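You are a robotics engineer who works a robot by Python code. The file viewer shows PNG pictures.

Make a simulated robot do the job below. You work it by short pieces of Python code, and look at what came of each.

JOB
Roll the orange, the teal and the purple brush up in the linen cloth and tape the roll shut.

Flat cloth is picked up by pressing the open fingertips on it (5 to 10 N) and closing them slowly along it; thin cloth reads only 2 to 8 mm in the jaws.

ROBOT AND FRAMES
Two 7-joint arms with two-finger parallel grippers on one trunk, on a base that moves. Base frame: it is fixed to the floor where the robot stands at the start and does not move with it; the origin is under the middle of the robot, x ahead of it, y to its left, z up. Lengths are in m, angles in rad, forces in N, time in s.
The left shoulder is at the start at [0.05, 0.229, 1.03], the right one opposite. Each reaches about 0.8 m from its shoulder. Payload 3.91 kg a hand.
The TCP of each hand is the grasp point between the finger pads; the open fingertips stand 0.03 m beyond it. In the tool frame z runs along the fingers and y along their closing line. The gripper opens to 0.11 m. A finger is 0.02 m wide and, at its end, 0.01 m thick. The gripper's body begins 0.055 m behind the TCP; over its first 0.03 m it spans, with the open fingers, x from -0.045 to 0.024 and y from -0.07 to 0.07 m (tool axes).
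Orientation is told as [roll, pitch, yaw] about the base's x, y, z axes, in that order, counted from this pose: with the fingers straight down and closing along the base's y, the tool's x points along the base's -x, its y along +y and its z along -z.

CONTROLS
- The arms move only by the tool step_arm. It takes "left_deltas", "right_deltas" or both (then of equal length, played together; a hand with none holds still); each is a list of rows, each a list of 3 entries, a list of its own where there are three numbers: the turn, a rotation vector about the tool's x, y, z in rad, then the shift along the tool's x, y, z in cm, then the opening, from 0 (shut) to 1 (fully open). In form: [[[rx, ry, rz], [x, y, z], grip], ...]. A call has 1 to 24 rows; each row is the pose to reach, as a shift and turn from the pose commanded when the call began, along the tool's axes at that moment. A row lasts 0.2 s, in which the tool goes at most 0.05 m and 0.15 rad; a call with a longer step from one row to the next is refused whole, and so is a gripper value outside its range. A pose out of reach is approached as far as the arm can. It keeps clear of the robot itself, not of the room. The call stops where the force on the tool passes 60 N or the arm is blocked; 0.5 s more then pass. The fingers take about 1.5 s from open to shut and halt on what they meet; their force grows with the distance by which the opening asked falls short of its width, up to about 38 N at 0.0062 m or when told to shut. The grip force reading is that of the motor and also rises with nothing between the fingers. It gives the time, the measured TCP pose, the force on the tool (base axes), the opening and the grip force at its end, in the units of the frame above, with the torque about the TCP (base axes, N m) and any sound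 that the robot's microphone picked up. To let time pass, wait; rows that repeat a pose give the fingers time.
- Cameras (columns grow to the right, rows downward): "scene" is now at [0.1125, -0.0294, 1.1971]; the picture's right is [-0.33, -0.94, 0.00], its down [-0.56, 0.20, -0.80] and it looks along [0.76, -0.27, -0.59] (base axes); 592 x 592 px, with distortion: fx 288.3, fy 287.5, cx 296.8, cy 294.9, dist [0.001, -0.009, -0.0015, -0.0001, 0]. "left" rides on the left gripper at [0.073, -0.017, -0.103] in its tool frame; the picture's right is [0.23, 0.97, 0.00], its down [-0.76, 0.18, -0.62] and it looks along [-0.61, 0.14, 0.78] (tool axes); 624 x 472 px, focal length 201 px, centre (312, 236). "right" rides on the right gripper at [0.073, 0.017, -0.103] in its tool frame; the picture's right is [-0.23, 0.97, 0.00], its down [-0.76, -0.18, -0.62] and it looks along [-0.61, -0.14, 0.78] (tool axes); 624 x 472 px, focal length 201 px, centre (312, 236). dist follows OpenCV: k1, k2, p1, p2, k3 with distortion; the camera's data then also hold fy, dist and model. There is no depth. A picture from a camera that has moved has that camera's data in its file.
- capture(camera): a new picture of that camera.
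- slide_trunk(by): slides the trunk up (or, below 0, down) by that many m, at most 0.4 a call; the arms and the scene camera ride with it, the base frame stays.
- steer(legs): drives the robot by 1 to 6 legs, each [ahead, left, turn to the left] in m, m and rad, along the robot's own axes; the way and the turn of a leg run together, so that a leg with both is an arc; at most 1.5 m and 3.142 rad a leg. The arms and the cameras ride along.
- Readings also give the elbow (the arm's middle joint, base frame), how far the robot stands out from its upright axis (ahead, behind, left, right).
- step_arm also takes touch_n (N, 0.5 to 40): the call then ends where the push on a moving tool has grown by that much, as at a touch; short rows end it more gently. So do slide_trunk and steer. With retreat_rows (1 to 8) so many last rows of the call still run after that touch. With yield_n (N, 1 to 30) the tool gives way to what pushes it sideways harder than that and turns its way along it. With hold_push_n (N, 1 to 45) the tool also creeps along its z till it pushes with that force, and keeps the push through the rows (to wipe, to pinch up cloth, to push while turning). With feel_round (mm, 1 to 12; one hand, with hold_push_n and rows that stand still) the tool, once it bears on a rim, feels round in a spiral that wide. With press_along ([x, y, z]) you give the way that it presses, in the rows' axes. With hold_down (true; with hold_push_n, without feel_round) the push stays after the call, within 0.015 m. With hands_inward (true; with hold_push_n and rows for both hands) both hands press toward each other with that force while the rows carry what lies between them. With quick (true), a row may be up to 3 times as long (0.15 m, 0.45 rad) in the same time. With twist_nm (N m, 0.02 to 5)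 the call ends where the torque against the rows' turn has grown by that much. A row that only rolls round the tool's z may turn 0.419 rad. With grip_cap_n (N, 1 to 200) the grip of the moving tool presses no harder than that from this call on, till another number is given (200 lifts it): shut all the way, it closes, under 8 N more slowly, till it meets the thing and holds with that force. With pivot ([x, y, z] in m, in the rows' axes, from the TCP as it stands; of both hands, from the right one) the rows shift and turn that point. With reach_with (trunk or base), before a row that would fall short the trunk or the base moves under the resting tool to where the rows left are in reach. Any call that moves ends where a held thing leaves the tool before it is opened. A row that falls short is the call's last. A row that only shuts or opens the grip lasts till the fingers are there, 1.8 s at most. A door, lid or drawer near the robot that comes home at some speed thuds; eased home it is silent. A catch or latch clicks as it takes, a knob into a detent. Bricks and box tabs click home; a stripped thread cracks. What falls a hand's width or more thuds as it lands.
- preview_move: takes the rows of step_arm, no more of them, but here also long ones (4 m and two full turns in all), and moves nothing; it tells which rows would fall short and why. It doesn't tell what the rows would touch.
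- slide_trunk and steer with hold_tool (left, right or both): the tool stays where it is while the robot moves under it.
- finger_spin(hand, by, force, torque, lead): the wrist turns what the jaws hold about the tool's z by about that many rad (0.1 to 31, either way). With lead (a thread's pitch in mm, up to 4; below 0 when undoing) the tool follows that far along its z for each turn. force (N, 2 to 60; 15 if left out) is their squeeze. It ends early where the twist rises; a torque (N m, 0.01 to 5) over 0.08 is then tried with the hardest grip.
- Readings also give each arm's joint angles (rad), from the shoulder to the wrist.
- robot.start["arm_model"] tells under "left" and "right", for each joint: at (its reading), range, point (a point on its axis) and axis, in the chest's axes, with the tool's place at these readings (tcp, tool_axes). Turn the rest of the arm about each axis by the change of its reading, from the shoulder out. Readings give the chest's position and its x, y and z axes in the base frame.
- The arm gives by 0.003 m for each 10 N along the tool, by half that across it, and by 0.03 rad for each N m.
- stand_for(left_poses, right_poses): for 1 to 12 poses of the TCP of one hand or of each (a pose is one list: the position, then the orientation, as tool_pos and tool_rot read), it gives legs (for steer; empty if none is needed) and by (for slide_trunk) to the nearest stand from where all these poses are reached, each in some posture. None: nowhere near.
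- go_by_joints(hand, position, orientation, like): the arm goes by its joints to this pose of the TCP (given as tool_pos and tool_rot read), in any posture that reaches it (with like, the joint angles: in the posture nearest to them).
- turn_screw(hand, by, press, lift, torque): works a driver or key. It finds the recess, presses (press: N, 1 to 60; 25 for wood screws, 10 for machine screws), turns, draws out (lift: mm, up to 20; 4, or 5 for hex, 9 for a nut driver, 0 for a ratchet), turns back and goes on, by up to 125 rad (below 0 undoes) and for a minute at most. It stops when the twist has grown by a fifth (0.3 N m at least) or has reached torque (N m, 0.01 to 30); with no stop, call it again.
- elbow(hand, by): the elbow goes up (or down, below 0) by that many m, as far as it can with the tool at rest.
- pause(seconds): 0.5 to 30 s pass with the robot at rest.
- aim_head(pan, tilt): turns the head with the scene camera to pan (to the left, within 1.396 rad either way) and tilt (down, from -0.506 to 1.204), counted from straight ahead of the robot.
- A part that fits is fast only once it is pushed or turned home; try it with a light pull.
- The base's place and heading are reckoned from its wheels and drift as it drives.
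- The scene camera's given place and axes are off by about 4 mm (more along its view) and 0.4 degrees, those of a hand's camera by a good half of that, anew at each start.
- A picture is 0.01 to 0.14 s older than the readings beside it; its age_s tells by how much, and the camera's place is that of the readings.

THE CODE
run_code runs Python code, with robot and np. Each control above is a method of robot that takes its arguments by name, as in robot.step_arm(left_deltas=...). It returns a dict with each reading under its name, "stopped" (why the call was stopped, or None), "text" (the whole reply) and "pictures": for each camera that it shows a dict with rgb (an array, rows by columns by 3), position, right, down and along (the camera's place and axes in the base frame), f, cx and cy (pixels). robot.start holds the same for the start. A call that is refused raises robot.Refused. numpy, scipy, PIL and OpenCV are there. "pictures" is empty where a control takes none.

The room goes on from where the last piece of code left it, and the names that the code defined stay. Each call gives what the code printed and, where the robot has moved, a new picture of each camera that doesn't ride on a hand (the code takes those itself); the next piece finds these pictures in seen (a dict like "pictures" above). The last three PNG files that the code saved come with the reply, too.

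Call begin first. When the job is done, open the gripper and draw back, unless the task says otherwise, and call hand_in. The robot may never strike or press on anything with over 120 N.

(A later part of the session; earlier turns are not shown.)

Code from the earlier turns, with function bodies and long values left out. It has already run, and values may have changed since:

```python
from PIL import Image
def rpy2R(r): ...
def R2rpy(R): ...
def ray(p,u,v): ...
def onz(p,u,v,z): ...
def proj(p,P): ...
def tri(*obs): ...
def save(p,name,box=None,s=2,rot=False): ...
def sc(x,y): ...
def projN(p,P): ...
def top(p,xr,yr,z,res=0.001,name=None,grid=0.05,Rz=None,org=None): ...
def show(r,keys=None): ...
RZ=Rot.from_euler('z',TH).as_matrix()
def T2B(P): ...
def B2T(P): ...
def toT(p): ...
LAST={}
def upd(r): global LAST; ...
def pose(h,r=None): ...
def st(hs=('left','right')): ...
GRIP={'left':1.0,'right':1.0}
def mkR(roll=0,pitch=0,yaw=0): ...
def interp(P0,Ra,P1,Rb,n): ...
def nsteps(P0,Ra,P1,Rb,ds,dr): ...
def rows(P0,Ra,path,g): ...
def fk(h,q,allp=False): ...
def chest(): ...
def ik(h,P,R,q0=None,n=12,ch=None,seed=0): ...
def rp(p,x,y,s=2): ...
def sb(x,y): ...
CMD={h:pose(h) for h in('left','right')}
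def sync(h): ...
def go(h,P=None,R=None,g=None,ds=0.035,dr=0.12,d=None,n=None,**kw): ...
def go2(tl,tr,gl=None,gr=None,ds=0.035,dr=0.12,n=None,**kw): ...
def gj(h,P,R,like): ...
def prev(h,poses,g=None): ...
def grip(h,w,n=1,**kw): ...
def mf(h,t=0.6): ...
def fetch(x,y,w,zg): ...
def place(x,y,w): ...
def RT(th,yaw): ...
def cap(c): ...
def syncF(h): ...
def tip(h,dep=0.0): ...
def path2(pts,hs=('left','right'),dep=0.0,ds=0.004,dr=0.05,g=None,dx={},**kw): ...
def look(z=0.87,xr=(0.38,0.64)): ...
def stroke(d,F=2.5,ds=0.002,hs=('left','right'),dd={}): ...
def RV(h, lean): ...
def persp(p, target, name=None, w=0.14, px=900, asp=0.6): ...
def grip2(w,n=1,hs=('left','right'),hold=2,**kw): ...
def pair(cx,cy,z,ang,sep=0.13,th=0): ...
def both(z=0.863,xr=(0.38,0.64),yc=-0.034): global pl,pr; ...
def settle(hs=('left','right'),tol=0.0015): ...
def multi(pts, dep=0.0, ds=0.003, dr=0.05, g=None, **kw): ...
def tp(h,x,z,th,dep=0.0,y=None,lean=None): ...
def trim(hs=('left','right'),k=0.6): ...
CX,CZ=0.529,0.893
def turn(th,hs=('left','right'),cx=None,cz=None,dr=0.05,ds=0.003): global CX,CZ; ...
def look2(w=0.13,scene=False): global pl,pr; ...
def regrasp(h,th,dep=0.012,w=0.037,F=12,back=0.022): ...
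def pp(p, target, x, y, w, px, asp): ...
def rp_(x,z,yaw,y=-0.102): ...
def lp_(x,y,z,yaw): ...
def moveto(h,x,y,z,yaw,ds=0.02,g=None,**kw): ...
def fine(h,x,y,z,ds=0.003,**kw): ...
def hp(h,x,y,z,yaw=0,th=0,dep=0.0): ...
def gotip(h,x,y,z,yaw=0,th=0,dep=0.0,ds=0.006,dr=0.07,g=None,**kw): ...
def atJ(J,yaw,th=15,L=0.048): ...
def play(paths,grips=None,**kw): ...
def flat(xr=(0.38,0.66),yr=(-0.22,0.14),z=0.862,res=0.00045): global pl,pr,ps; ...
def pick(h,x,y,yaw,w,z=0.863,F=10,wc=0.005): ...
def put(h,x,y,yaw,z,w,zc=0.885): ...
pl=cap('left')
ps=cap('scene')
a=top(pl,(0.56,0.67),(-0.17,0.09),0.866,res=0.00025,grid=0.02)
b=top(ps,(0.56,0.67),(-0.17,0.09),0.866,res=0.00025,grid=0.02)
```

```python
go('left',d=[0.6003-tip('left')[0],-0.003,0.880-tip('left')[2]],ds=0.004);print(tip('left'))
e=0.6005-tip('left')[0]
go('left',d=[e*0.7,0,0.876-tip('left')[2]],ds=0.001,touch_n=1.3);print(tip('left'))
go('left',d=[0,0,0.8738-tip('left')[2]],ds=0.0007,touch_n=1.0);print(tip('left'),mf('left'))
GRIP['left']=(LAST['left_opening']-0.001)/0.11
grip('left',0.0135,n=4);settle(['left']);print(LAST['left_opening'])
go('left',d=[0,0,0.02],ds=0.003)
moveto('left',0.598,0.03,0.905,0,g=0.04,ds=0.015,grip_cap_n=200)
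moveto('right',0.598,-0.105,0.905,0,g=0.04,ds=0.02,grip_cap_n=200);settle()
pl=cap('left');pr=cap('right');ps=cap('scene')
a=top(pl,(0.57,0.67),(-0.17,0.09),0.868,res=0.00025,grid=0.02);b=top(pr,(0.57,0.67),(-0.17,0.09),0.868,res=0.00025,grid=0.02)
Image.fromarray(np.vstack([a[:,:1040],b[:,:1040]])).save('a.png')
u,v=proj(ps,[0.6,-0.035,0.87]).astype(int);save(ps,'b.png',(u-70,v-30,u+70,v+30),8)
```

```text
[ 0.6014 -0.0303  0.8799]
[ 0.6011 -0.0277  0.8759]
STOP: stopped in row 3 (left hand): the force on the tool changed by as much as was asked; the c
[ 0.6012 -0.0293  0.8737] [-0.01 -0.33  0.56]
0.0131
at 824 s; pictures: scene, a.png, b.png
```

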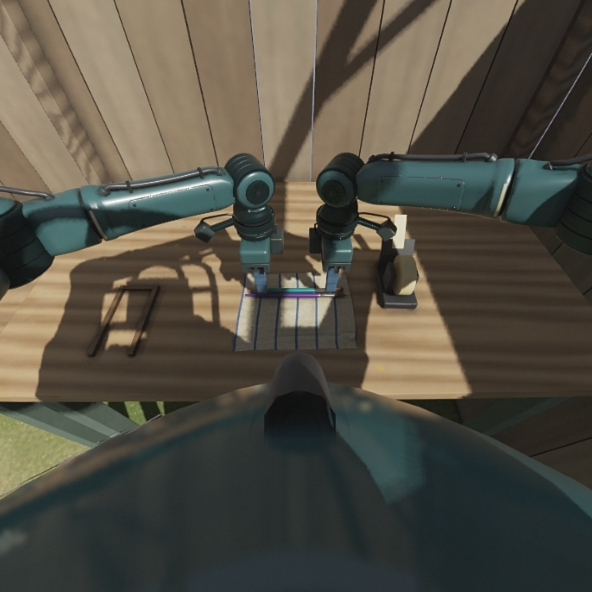

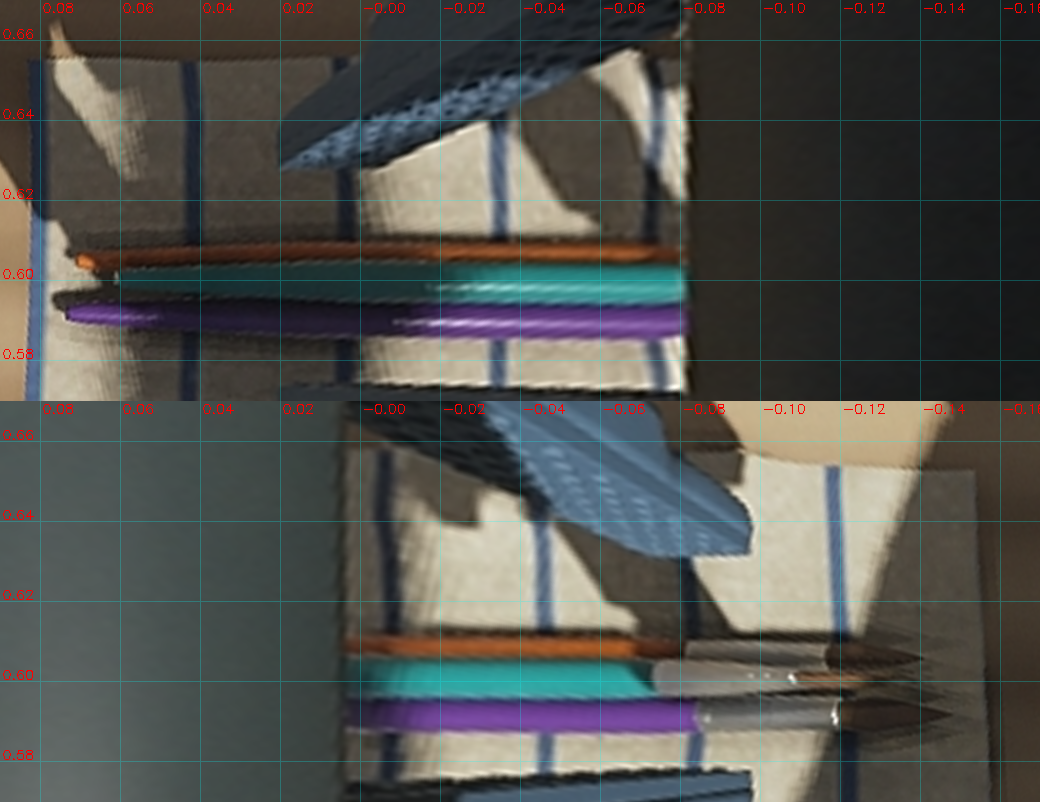

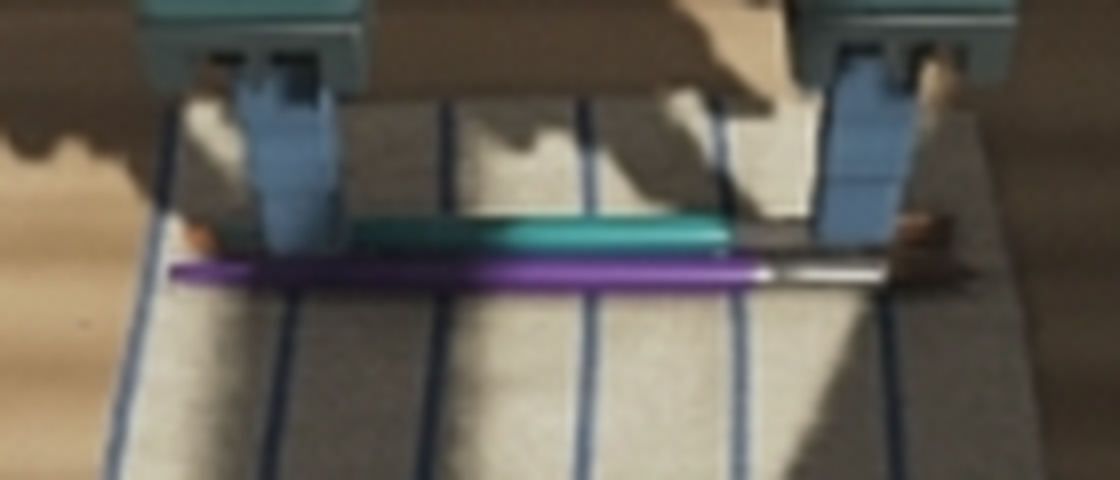

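```python
def close(h,F=6,wc=0.012,n=10,tmax=8):
    GRIP[h]=LAST[h+'_opening']/0.11
    grip(h,wc,n=n,grip_cap_n=F)
    for i in range(tmax):
        o=LAST[h+'_opening'];upd(robot.pause(seconds=0.5))
        if abs(LAST[h+'_opening']-o)<0.0003 and (LAST[h+'_gripper_force']>0.6*F or LAST[h+'_opening']<wc+0.0008): break
    print('closed',h,LAST[h+'_opening'],LAST[h+'_gripper_force'],(RZ.T@LAST[h+'_force']).round(1))
def release(h,w,n=5):
    GRIP[h]=(LAST[h+'_opening']-0.001)/0.11
    grip(h,w,n=n)
    for i in range(8):
        if LAST[h+'_opening']>w-0.0012: break
        upd(robot.pause(seconds=0.5))
sync('left');sync('right')
moveto('right',0.598,-0.165,0.895,0,g=0.05,ds=0.02)
moveto('left',0.5975,-0.035,0.89,0,g=0.036,grip_cap_n=200);settle(['left']);trim(['left'],0.7)
go('left',d=[0,0,0.869-tip('left')[2]],ds=0.004,touch_n=2)
go('left',d=[0,0,0.8*(0.8635-tip('left')[2])],ds=0.0015,touch_n=2);print(tip('left'))
close('left',F=5,wc=0.018)
pl=cap('left');pr=cap('right');ps=cap('scene')
a=persp(pl,[0.598,0.02,0.868],w=0.08,px=700,asp=1.1);b=persp(pr,[0.598,-0.125,0.868],w=0.08,px=700,asp=1.1)
Image.fromarray(np.hstack([a,b])).save('a.png')
u,v=proj(ps,[0.6,-0.035,0.87]).astype(int);save(ps,'b.png',(u-70,v-30,u+70,v+30),8)
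```

```text
[ 0.6    -0.0345  0.8658]
closed left 0.02 4.4 [ 0.5 -0.8  0.3]
at 832 s; pictures: scene, a.png, b.png
```

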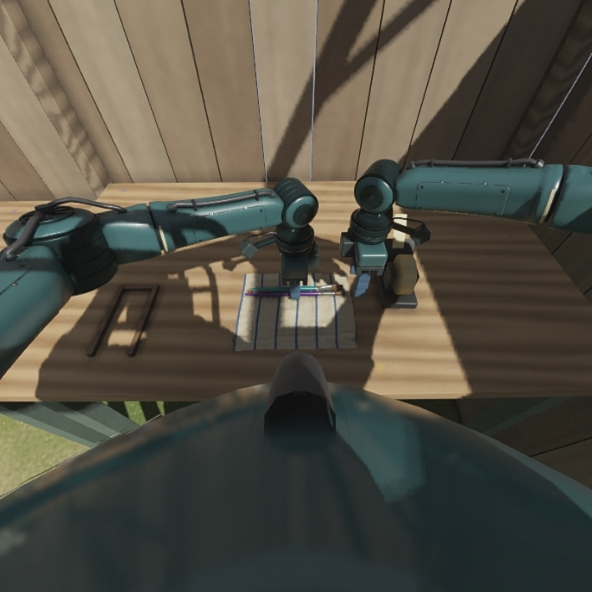

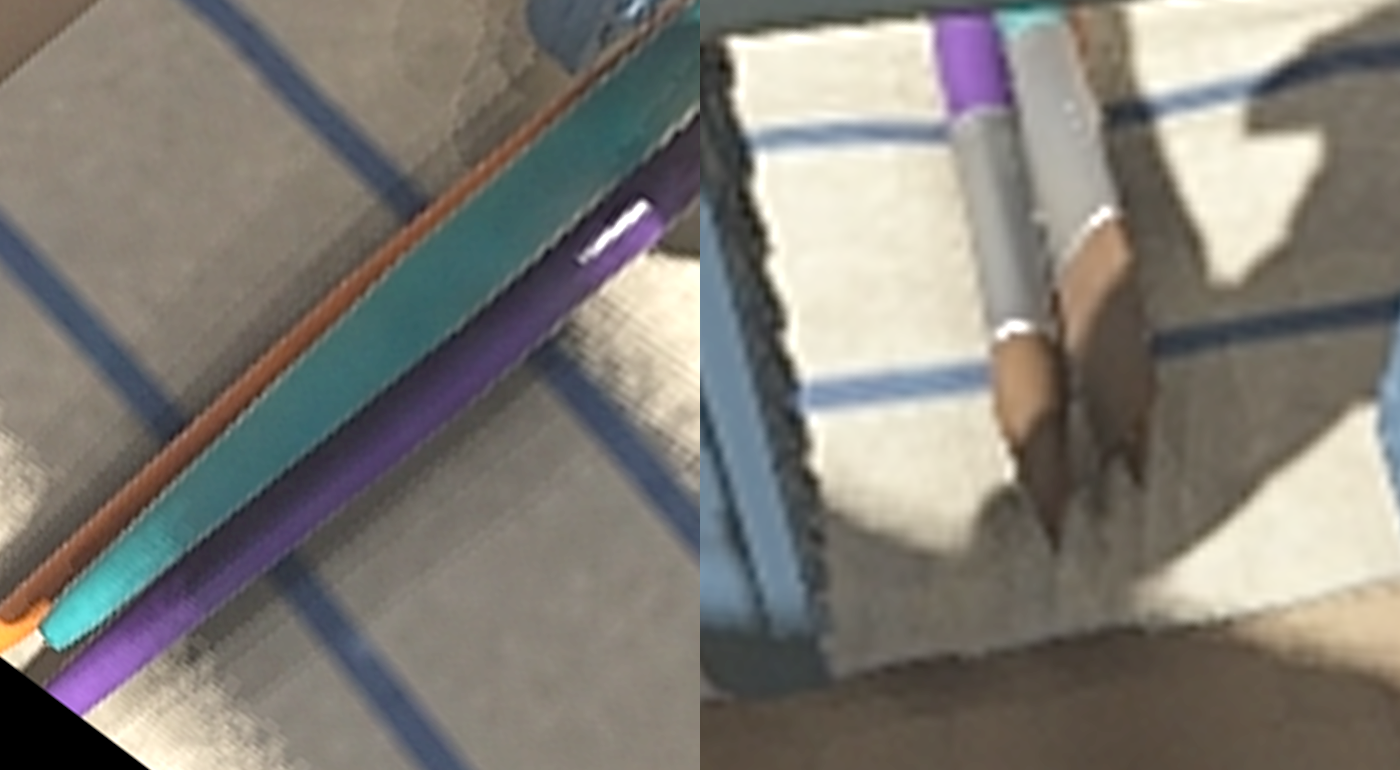

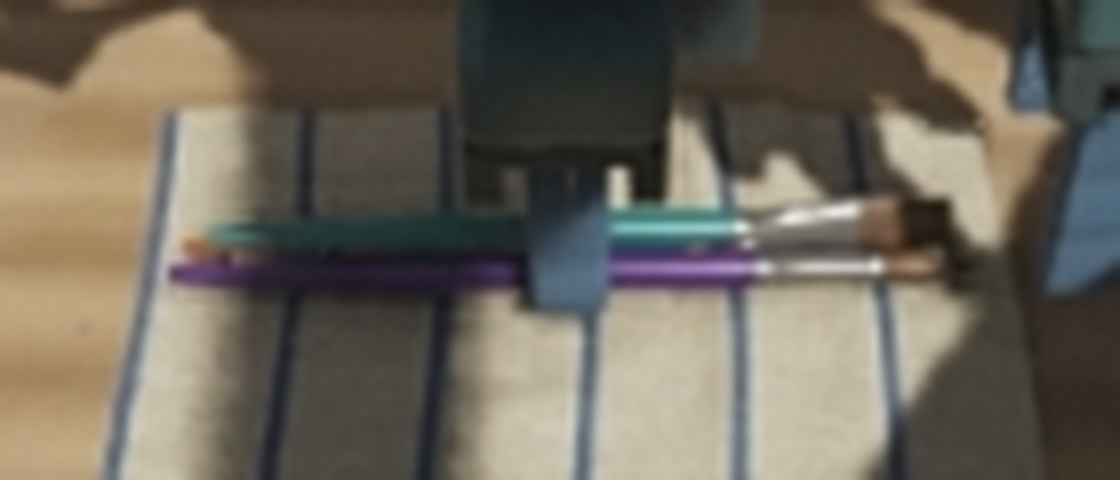

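```python
p0=tip('left')
go('left',d=[0,0,0.003],ds=0.001)
go('left',d=[-0.0055,0.001,0],ds=0.001)
go('left',d=[0,0,-0.0032],ds=0.0008,touch_n=1.2);print(tip('left'),p0)
release('left',0.03,n=8)
go('left',d=[0,0,0.03],ds=0.004)
sync('left');sync('right')
moveto('left',0.645,0.032,0.895,0,g=0.021,grip_cap_n=200)
moveto('right',0.645,-0.102,0.895,0,g=0.021,grip_cap_n=200);settle();trim(k=0.7)
pl=cap('left');pr=cap('right');ps=cap('scene')
a=top(pl,(0.57,0.68),(-0.04,0.09),0.862,res=0.0002,grid=0.01);b=top(pr,(0.57,0.68),(-0.165,-0.035),0.862,res=0.0002,grid=0.01)
Image.fromarray(np.hstack([a,b])).save('a.png')
u,v=proj(ps,[0.6,-0.035,0.87]).astype(int);save(ps,'b.png',(u-70,v-30,u+70,v+30),8);print(tip('left'),tip('right'))
```

```text
[ 0.5918 -0.0346  0.8649] [ 0.5999 -0.0346  0.8657]
[0.6435 0.0312 0.8938] [ 0.6451 -0.1019  0.8936]
at 843 s; pictures: scene, a.png, b.png
```

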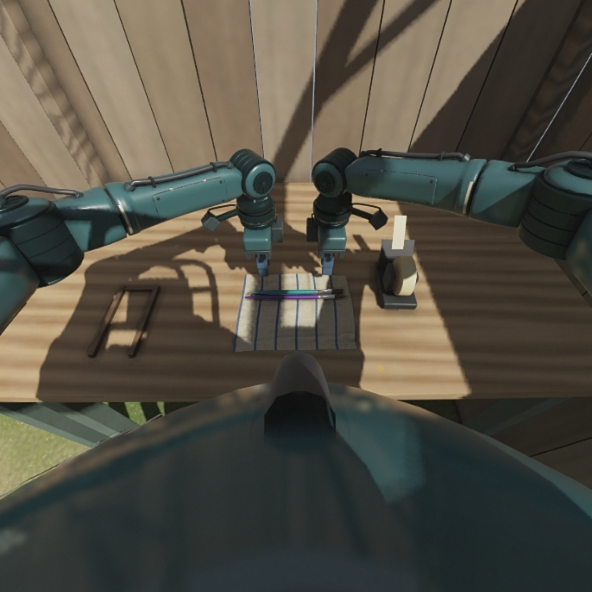

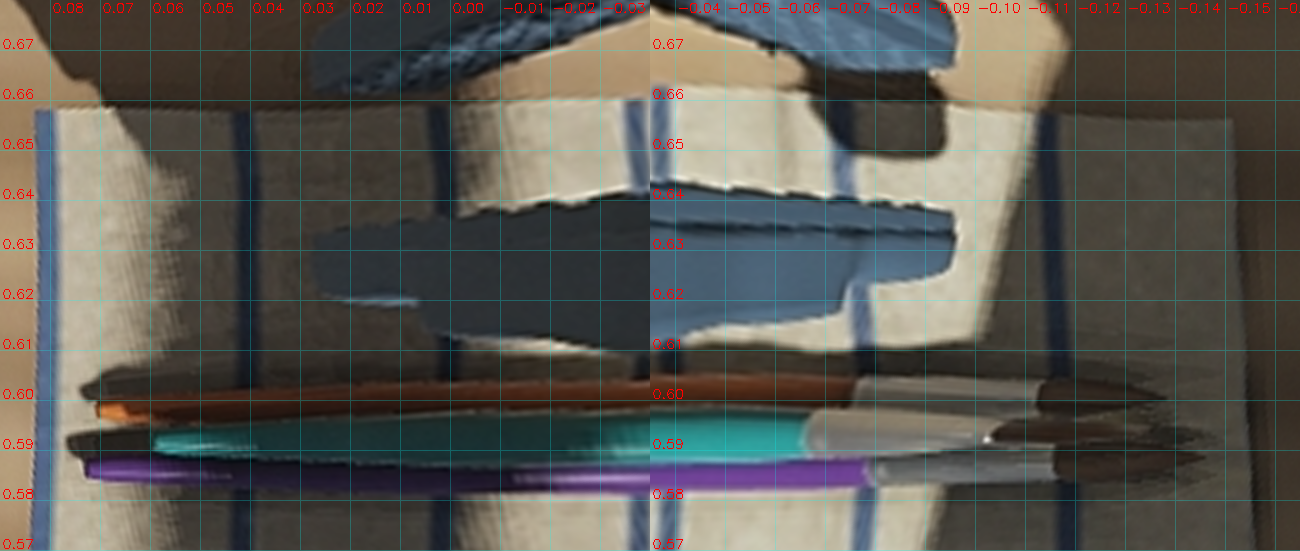

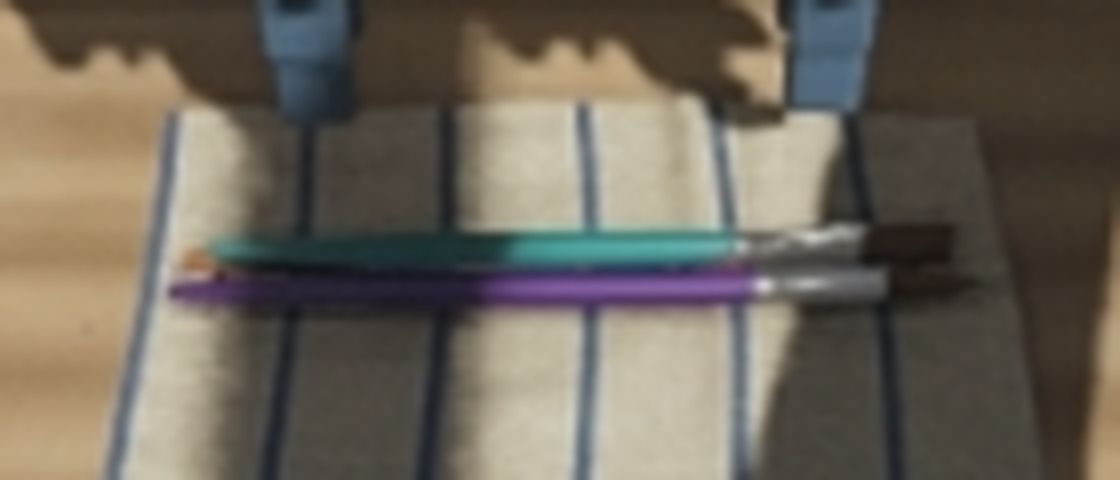

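```python
YY={'left':0.032,'right':-0.102};LEAN=0
HS=('left','right')
def tips(): return {h:tip(h) for h in HS}
def gd(dl,dr_,ds=0.003,**kw):
    return go2((CMD['left'][0]+dl,None),(CMD['right'][0]+dr_,None),ds=ds,**kw)
XE={'left':0.644,'right':0.6445}
gd(*[np.array([XE[h],YY[h],0.868])-tip(h) for h in HS],ds=0.005);print(tips())
gd(*[(np.array([XE[h],YY[h],0.864])-tip(h))*[0.6,0.5,1] for h in HS],ds=0.002);print(tips())
play({h:[CMD[h]]*8 for h in HS},hold_push_n=6)
for h in HS: syncF(h)
print(tips());st()
pl=cap('left');pr=cap('right')
a=top(pl,(0.61,0.68),(0.0,0.09),0.862,res=0.00015,grid=0.01);b=top(pr,(0.61,0.68),(-0.16,-0.07),0.862,res=0.00015,grid=0.01)
Image.fromarray(np.hstack([a,b])).save('a.png')
```

```text
{'left': array([0.6443, 0.035 , 0.8663]), 'right': array([ 0.6451, -0.1031,  0.869 ])}
{'left': array([0.6439, 0.0318, 0.8664]), 'right': array([ 0.6445, -0.104 ,  0.8652])}
{'left': array([0.6446, 0.0333, 0.8609]), 'right': array([ 0.6451, -0.1037,  0.8608])}
left pos [0.6447 0.0333 0.8909] rpy [-1.000e-03  2.000e-03 -1.566e+00] F [-0.1  1.5  5. ] M [ 0.04 -0.   -0.01] open 0.0209 gf 0.0
right pos [ 0.6449 -0.1038  0.8908] rpy [-5.000e-03 -1.000e-03  1.567e+00] F [ 0.8 -1.4  5.8] M [-0.02  0.06  0.03] open 0.0203 gf 0.0
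  t 847.4 stopped None
at 847 s; pictures: scene, a.png
```

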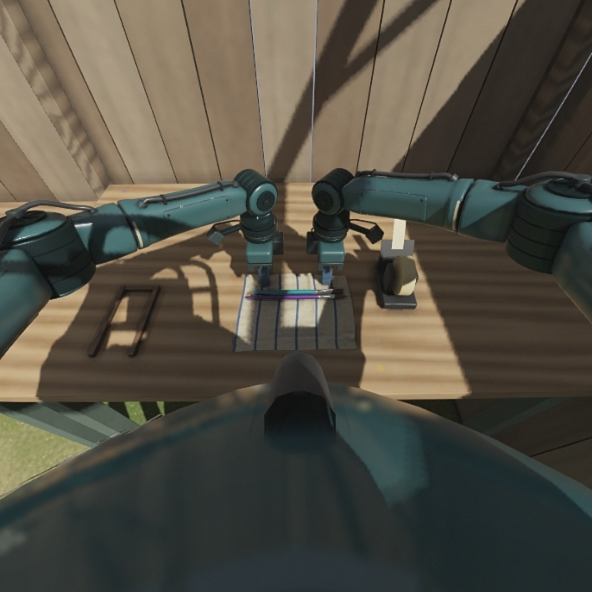

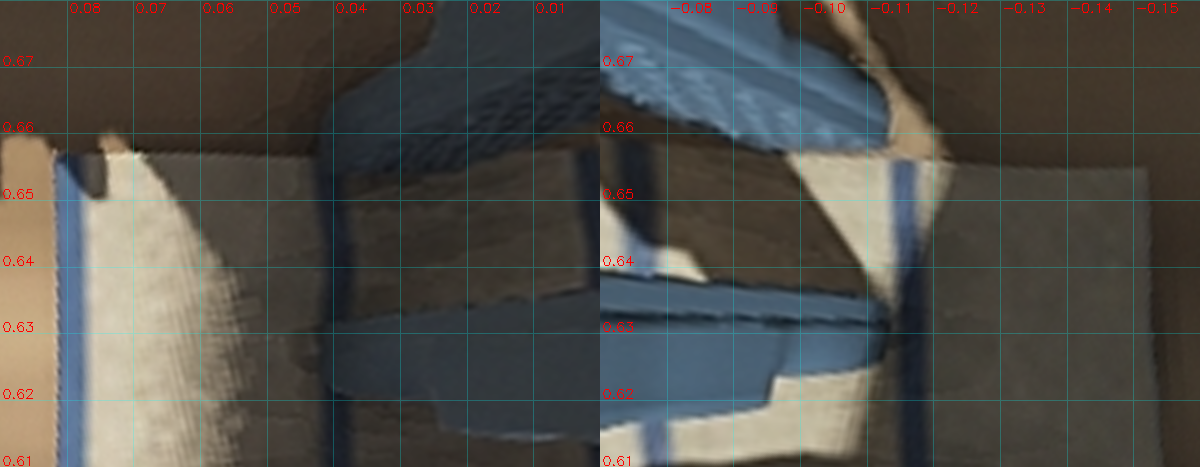

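```python
go('right',d=[0,0,0.004],ds=0.002)
go('right',d=[-0.0032,0.001,0],ds=0.0015)
go('right',d=[0,0,-0.003],ds=0.001)
play({h:[CMD[h]]*6 for h in HS},hold_push_n=6)
for h in HS: syncF(h)
print(tips())
pl=cap('left');pr=cap('right')
a0=top(pl,(0.61,0.68),(0.0,0.09),0.862,res=0.00015,grid=0.01);b0=top(pr,(0.61,0.68),(-0.16,-0.07),0.862,res=0.00015,grid=0.01)
Image.fromarray(np.hstack([a0,b0])).save('a.png')
```

```text
{'left': array([0.6447, 0.0333, 0.8608]), 'right': array([ 0.6418, -0.1013,  0.8603])}
at 851 s; pictures: scene, a.png
```

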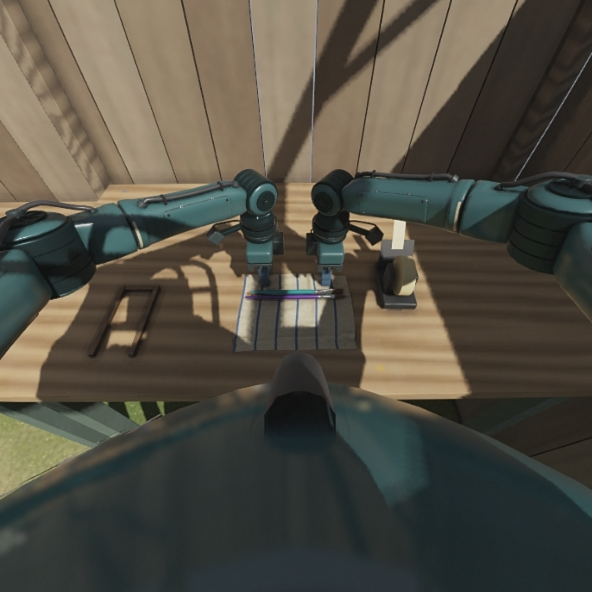

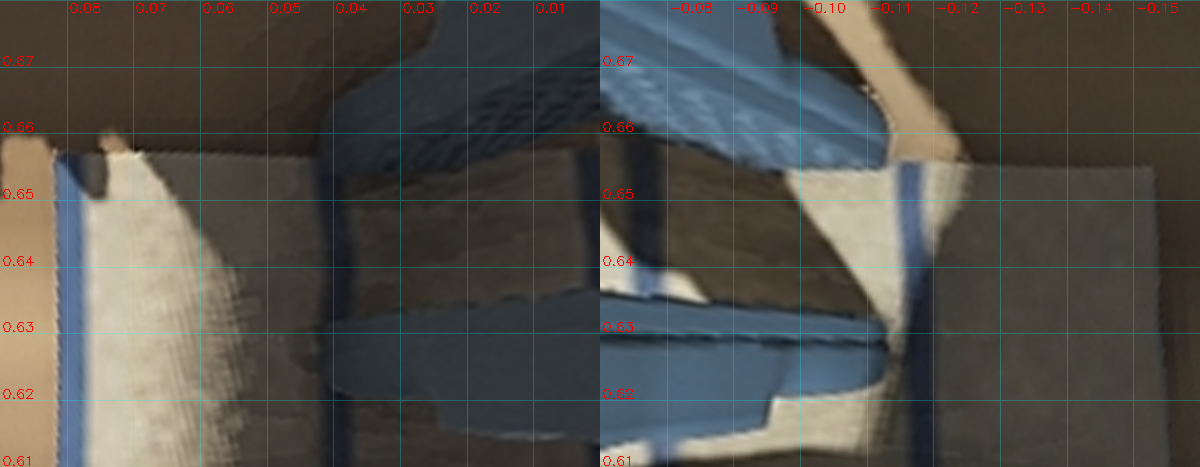

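```python
grip2(0.0,n=12,hold=3,hold_push_n=6,grip_cap_n=20);settle()
for h in HS: syncF(h)
st()
gd([0,0,0.006],[0,0,0.006],ds=0.0015)
for h in HS: sync(h)
print(tips())
pl=cap('left');pr=cap('right');ps=cap('scene')
a=persp(pl,[0.625,0.06,0.868],w=0.10,px=700,asp=0.9);b=persp(pr,[0.625,-0.125,0.868],w=0.10,px=700,asp=0.9)
Image.fromarray(np.hstack([a,b])).save('b.png')
a0=top(pl,(0.57,0.68),(0.0,0.09),0.866,res=0.00015,grid=0.01);b0=top(pr,(0.57,0.68),(-0.16,-0.07),0.866,res=0.00015,grid=0.01)
Image.fromarray(np.hstack([a0,b0])).save('a.png')
```

```text
left pos [0.6449 0.0328 0.8909] rpy [ 0.     0.004 -1.571] F [0.7 0.  5.3] M [ 0.01 -0.04  0.01] open 0.002 gf 19.5
right pos [ 0.6416 -0.1011  0.8903] rpy [-7.000e-03 -1.000e-03  1.568e+00] F [0.2 0.2 6.6] M [-0.03 -0.02 -0.01] open 0.0016 gf 19.9
  t 863.9 stopped None
{'left': array([0.6435, 0.0322, 0.8636]), 'right': array([ 0.6418, -0.1   ,  0.8639])}
at 865 s; pictures: scene, b.png, a.png
```

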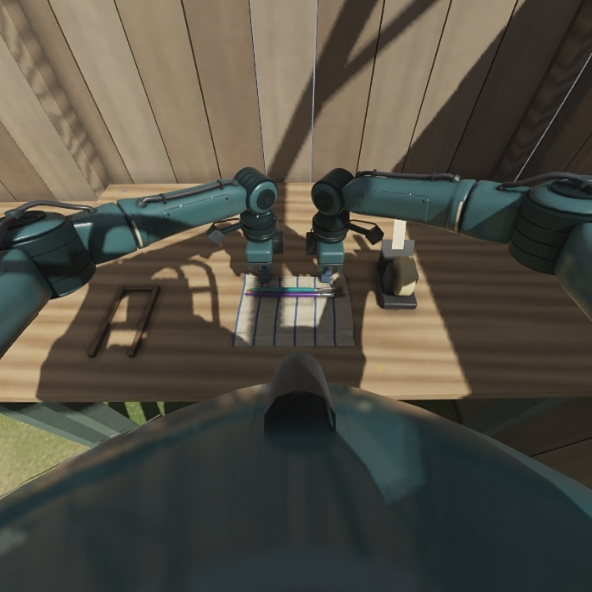

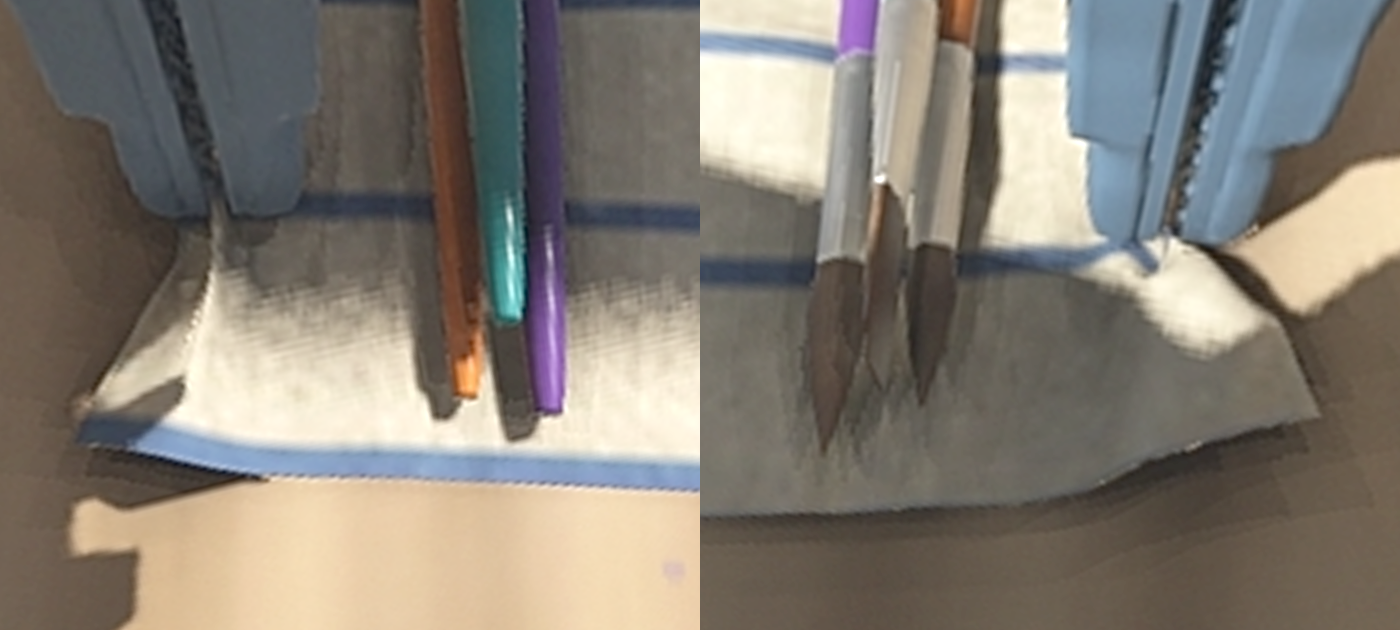

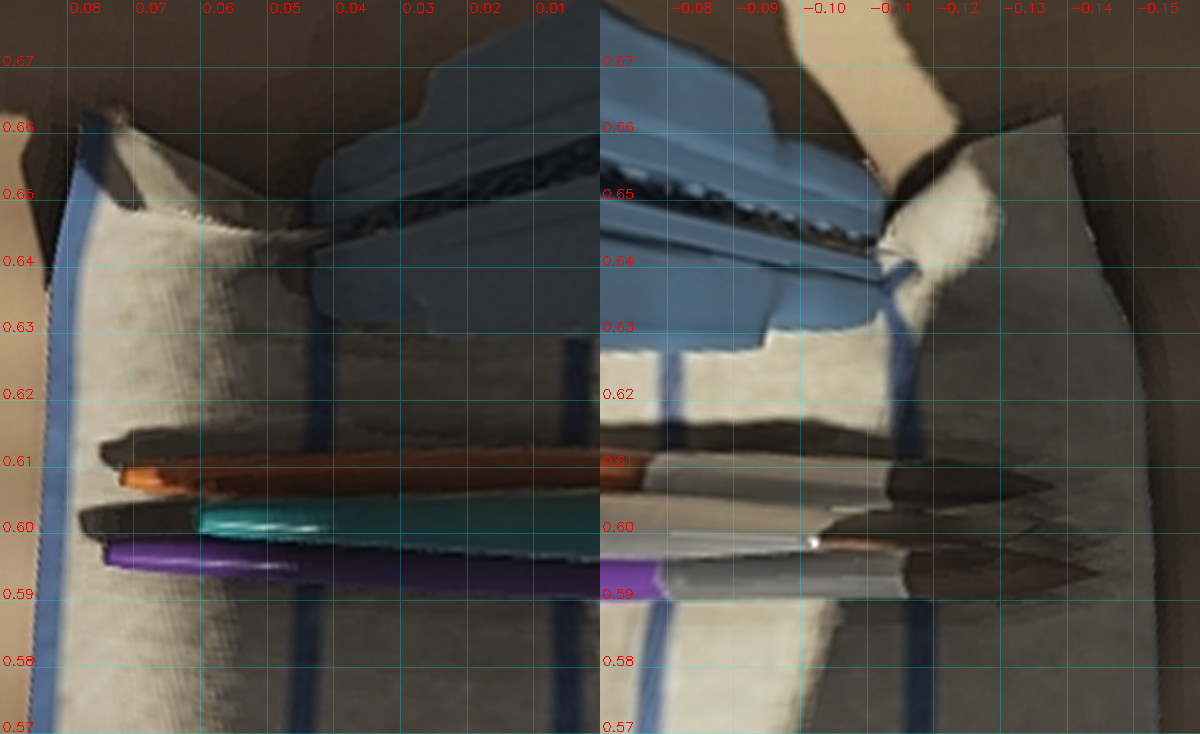

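```python
def ends(c=None,w=0.10,name='a.png',scene=True,yl=0.06,yr=-0.125):
    global pl,pr,ps
    c=c or (CX,CZ)
    pl=cap('left');pr=cap('right')
    a=persp(pl,[c[0],yl,c[1]],w=w,px=700,asp=0.9);b=persp(pr,[c[0],yr,c[1]],w=w,px=700,asp=0.9)
    Image.fromarray(np.hstack([a,b])).save(name)
    if scene:
        ps=cap('scene');u,v=proj(ps,[c[0],-0.035,c[1]]).astype(int);save(ps,'b.png',(u-80,v-30,u+80,v+70),7)
pts=[(0.6415,0.869,0),(0.6377,0.8774,0),(0.633,0.8835,0),(0.6267,0.8884,0),(0.620,0.891,-3),(0.613,0.8921,-8),(0.606,0.8912,-18),(0.6005,0.8889,-30)]
path2(pts,ds=0.002,dr=0.035,dx={'right':-0.001})
print(tips());ends((0.602,0.875))
```

```text
{'left': array([0.6008, 0.0323, 0.8894]), 'right': array([ 0.599 , -0.1038,  0.8881])}
at 873 s; pictures: scene, a.png, b.png
```

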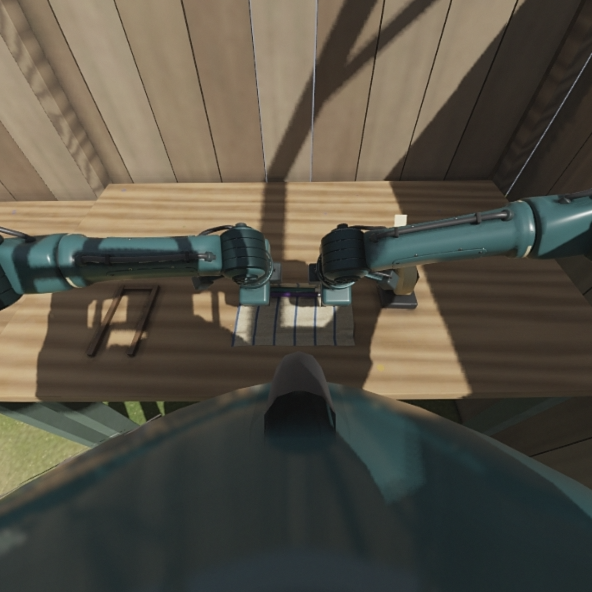

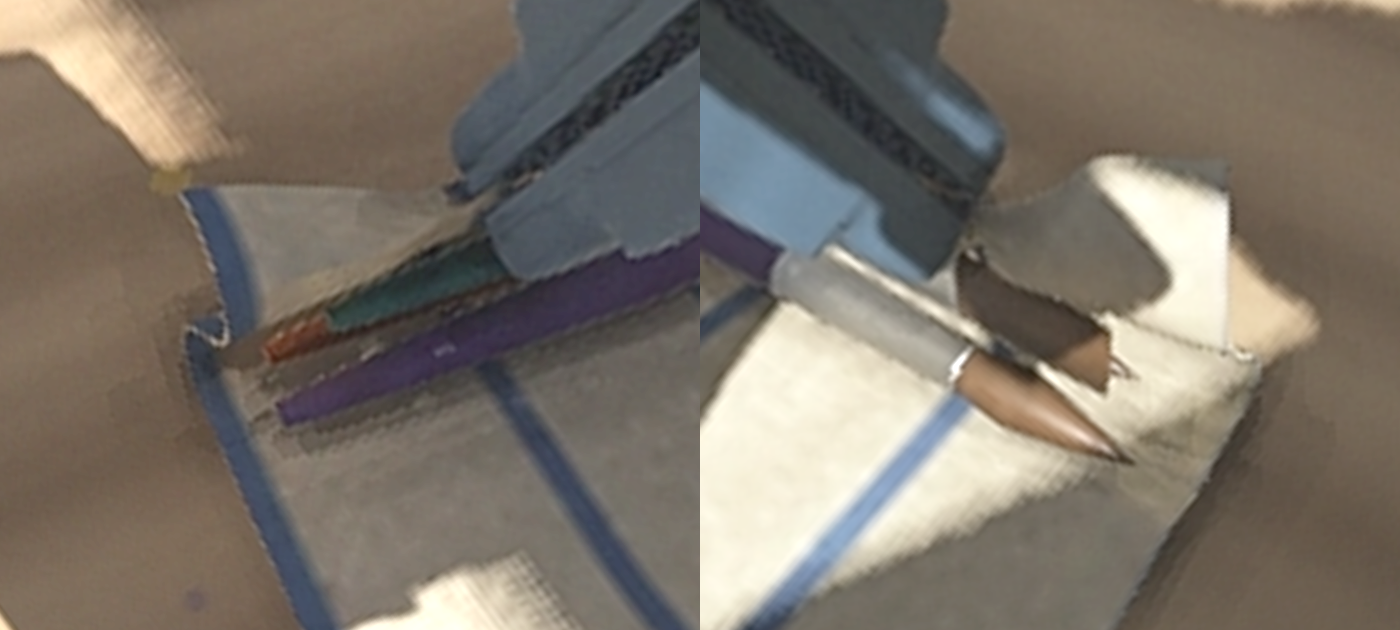

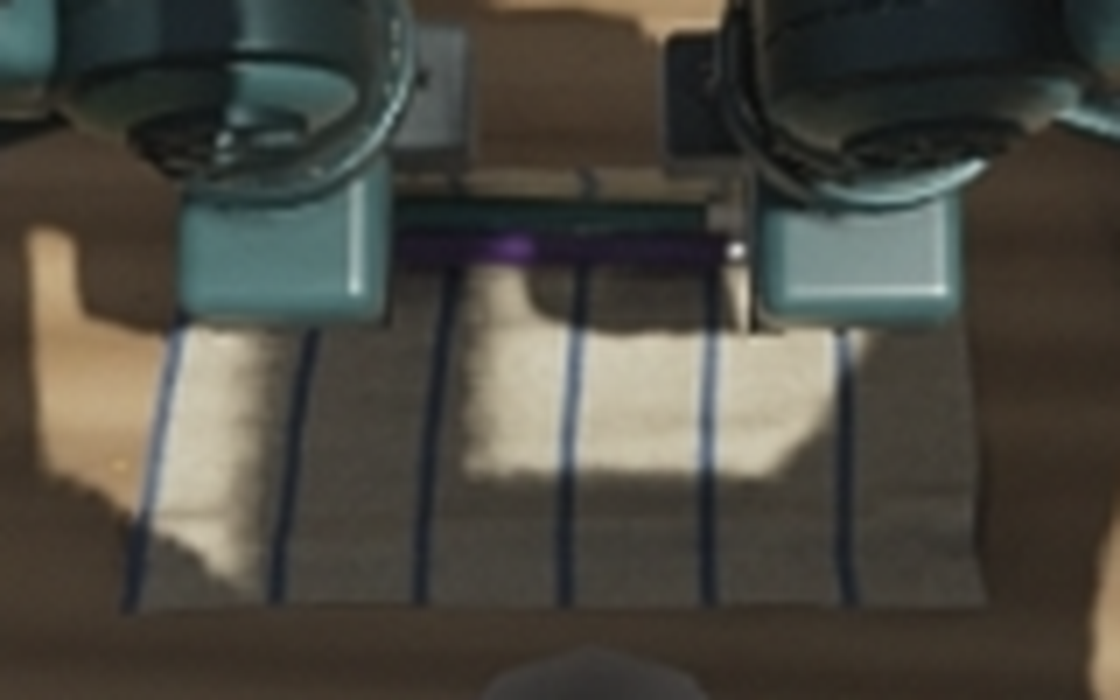

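```python
multi([{'left':(0.5965,0.8855,-42),'right':(0.596,0.8865,-42)},{'left':(0.5925,0.881,-52),'right':(0.5925,0.8825,-52)}],ds=0.0015,dr=0.03)
print(tips(),mf('left'),mf('right'));ends((0.602,0.875))
```

```text
{'left': array([0.5924, 0.0315, 0.8816]), 'right': array([ 0.593 , -0.1042,  0.8819])} [ 0.08 -1.65  0.1 ] [ 0.02  1.89 -0.11]
at 878 s; pictures: scene, a.png, b.png
```

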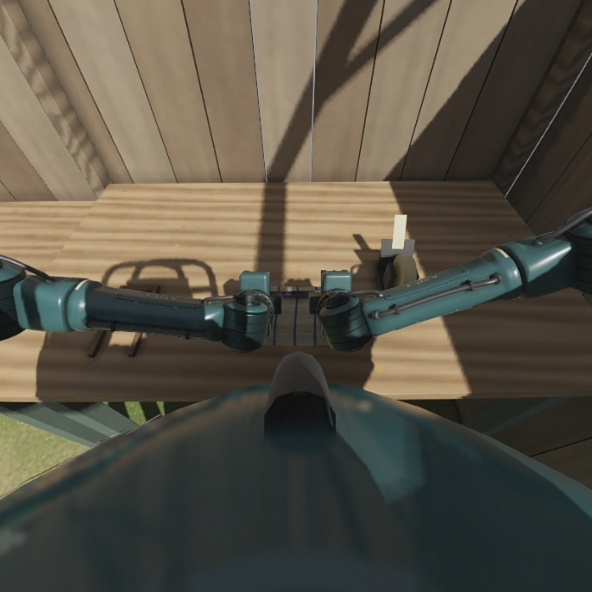

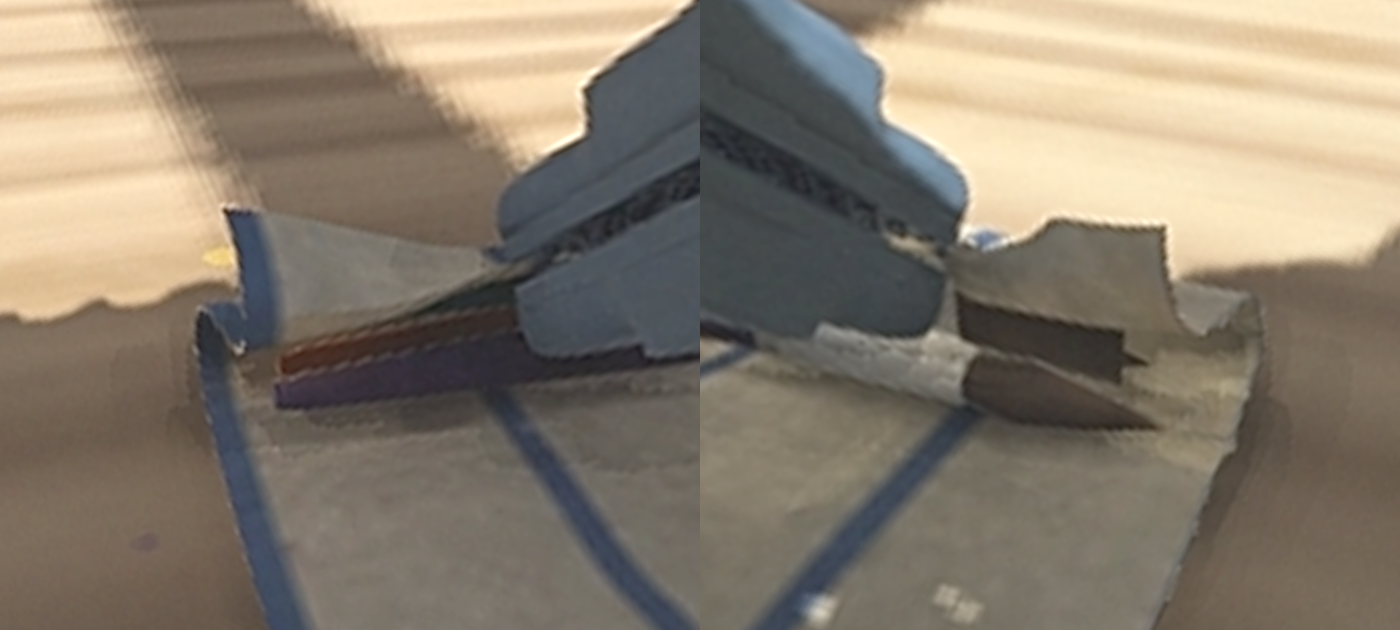

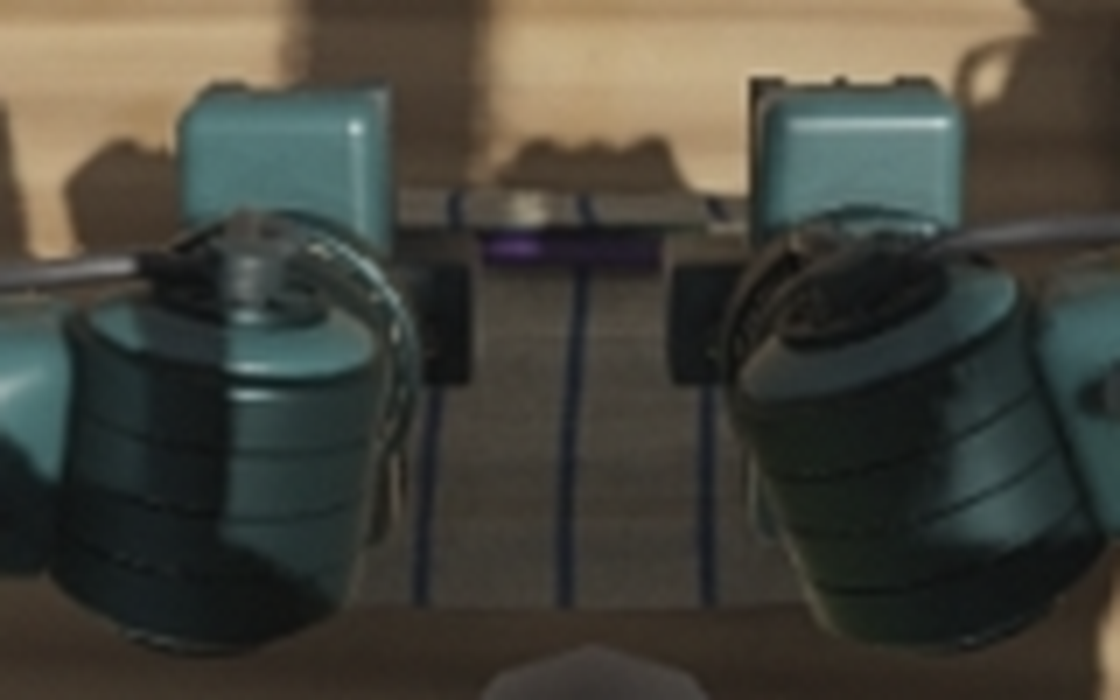

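```python
go('right',d=[0,0.0015,0],ds=0.001)
release('right',0.013,n=5)
P,R=CMD['right'];go('right',d=-R[:,2]*0.022+[0,0,0.003],ds=0.002)
ends((0.602,0.875))
```

```text
at 882 s; pictures: scene, a.png, b.png
```

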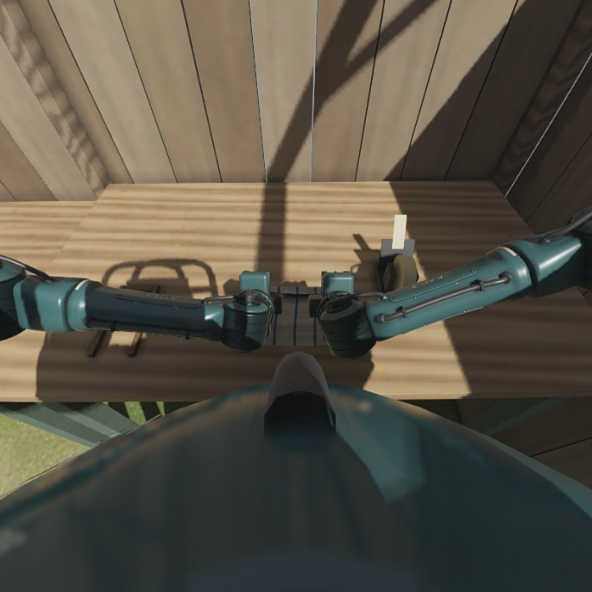

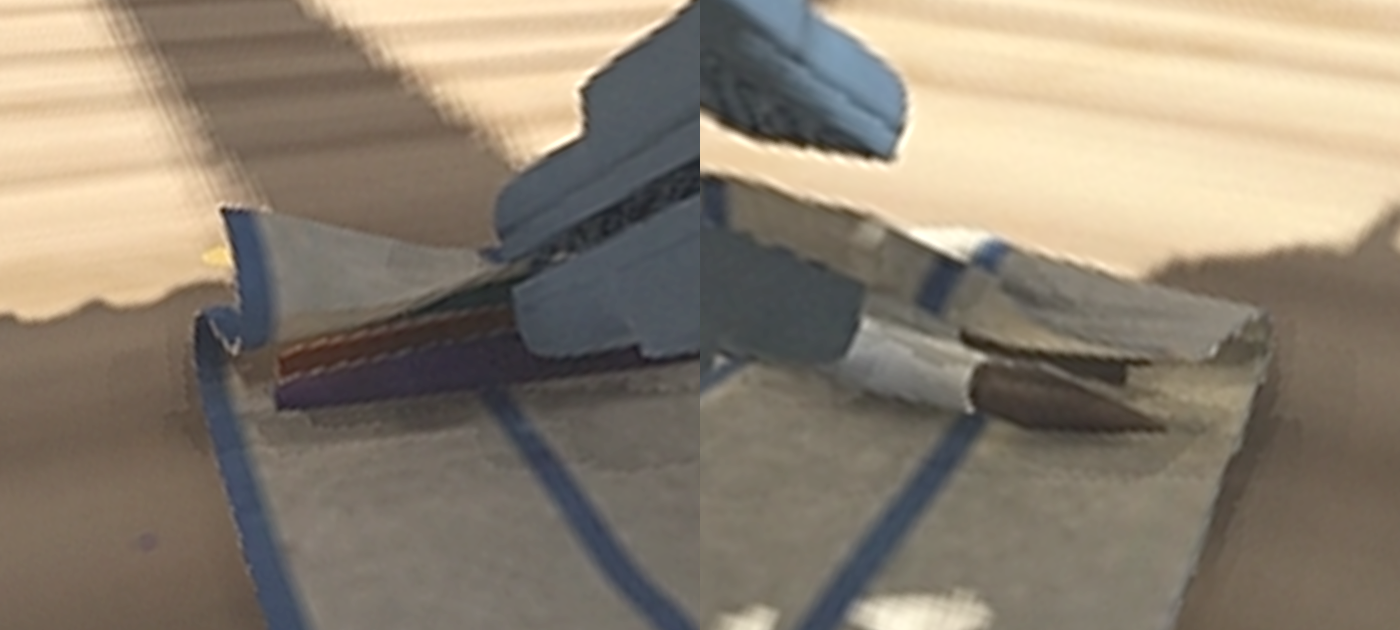

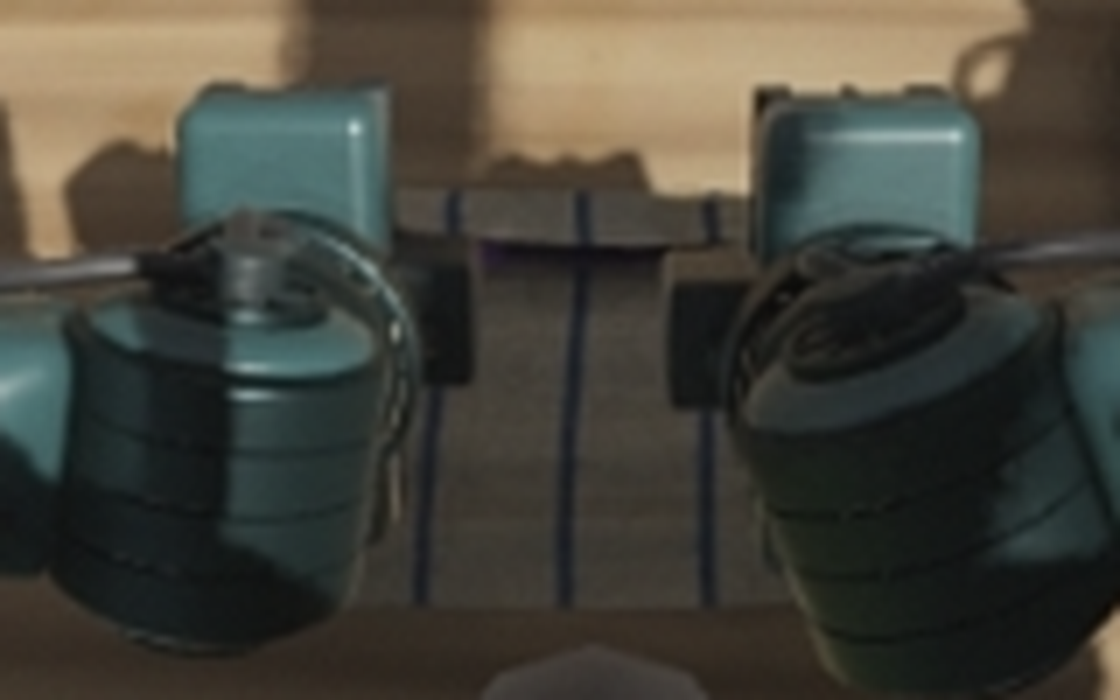

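```python
P,R=CMD['right'];go('right',d=[-0.016,0,0.002],ds=0.002)
release('left',0.013,n=5)
P,R=CMD['left'];go('left',d=-R[:,2]*0.022+[0,0,0.003],ds=0.002)
go('left',d=[-0.016,0,0.002],ds=0.002)
ends((0.598,0.872),scene=False)
path2([(0.545,0.915,-30)],ds=0.008)
YY={'left':0.075,'right':-0.145}
path2([(0.595,0.91,0)],ds=0.01,g=0.04/0.11,grip_cap_n=200)
ends((0.598,0.872),name='c.png',yl=0.05,yr=-0.12)
```

```text
at 895 s; pictures: scene, a.png, c.png, b.png
```

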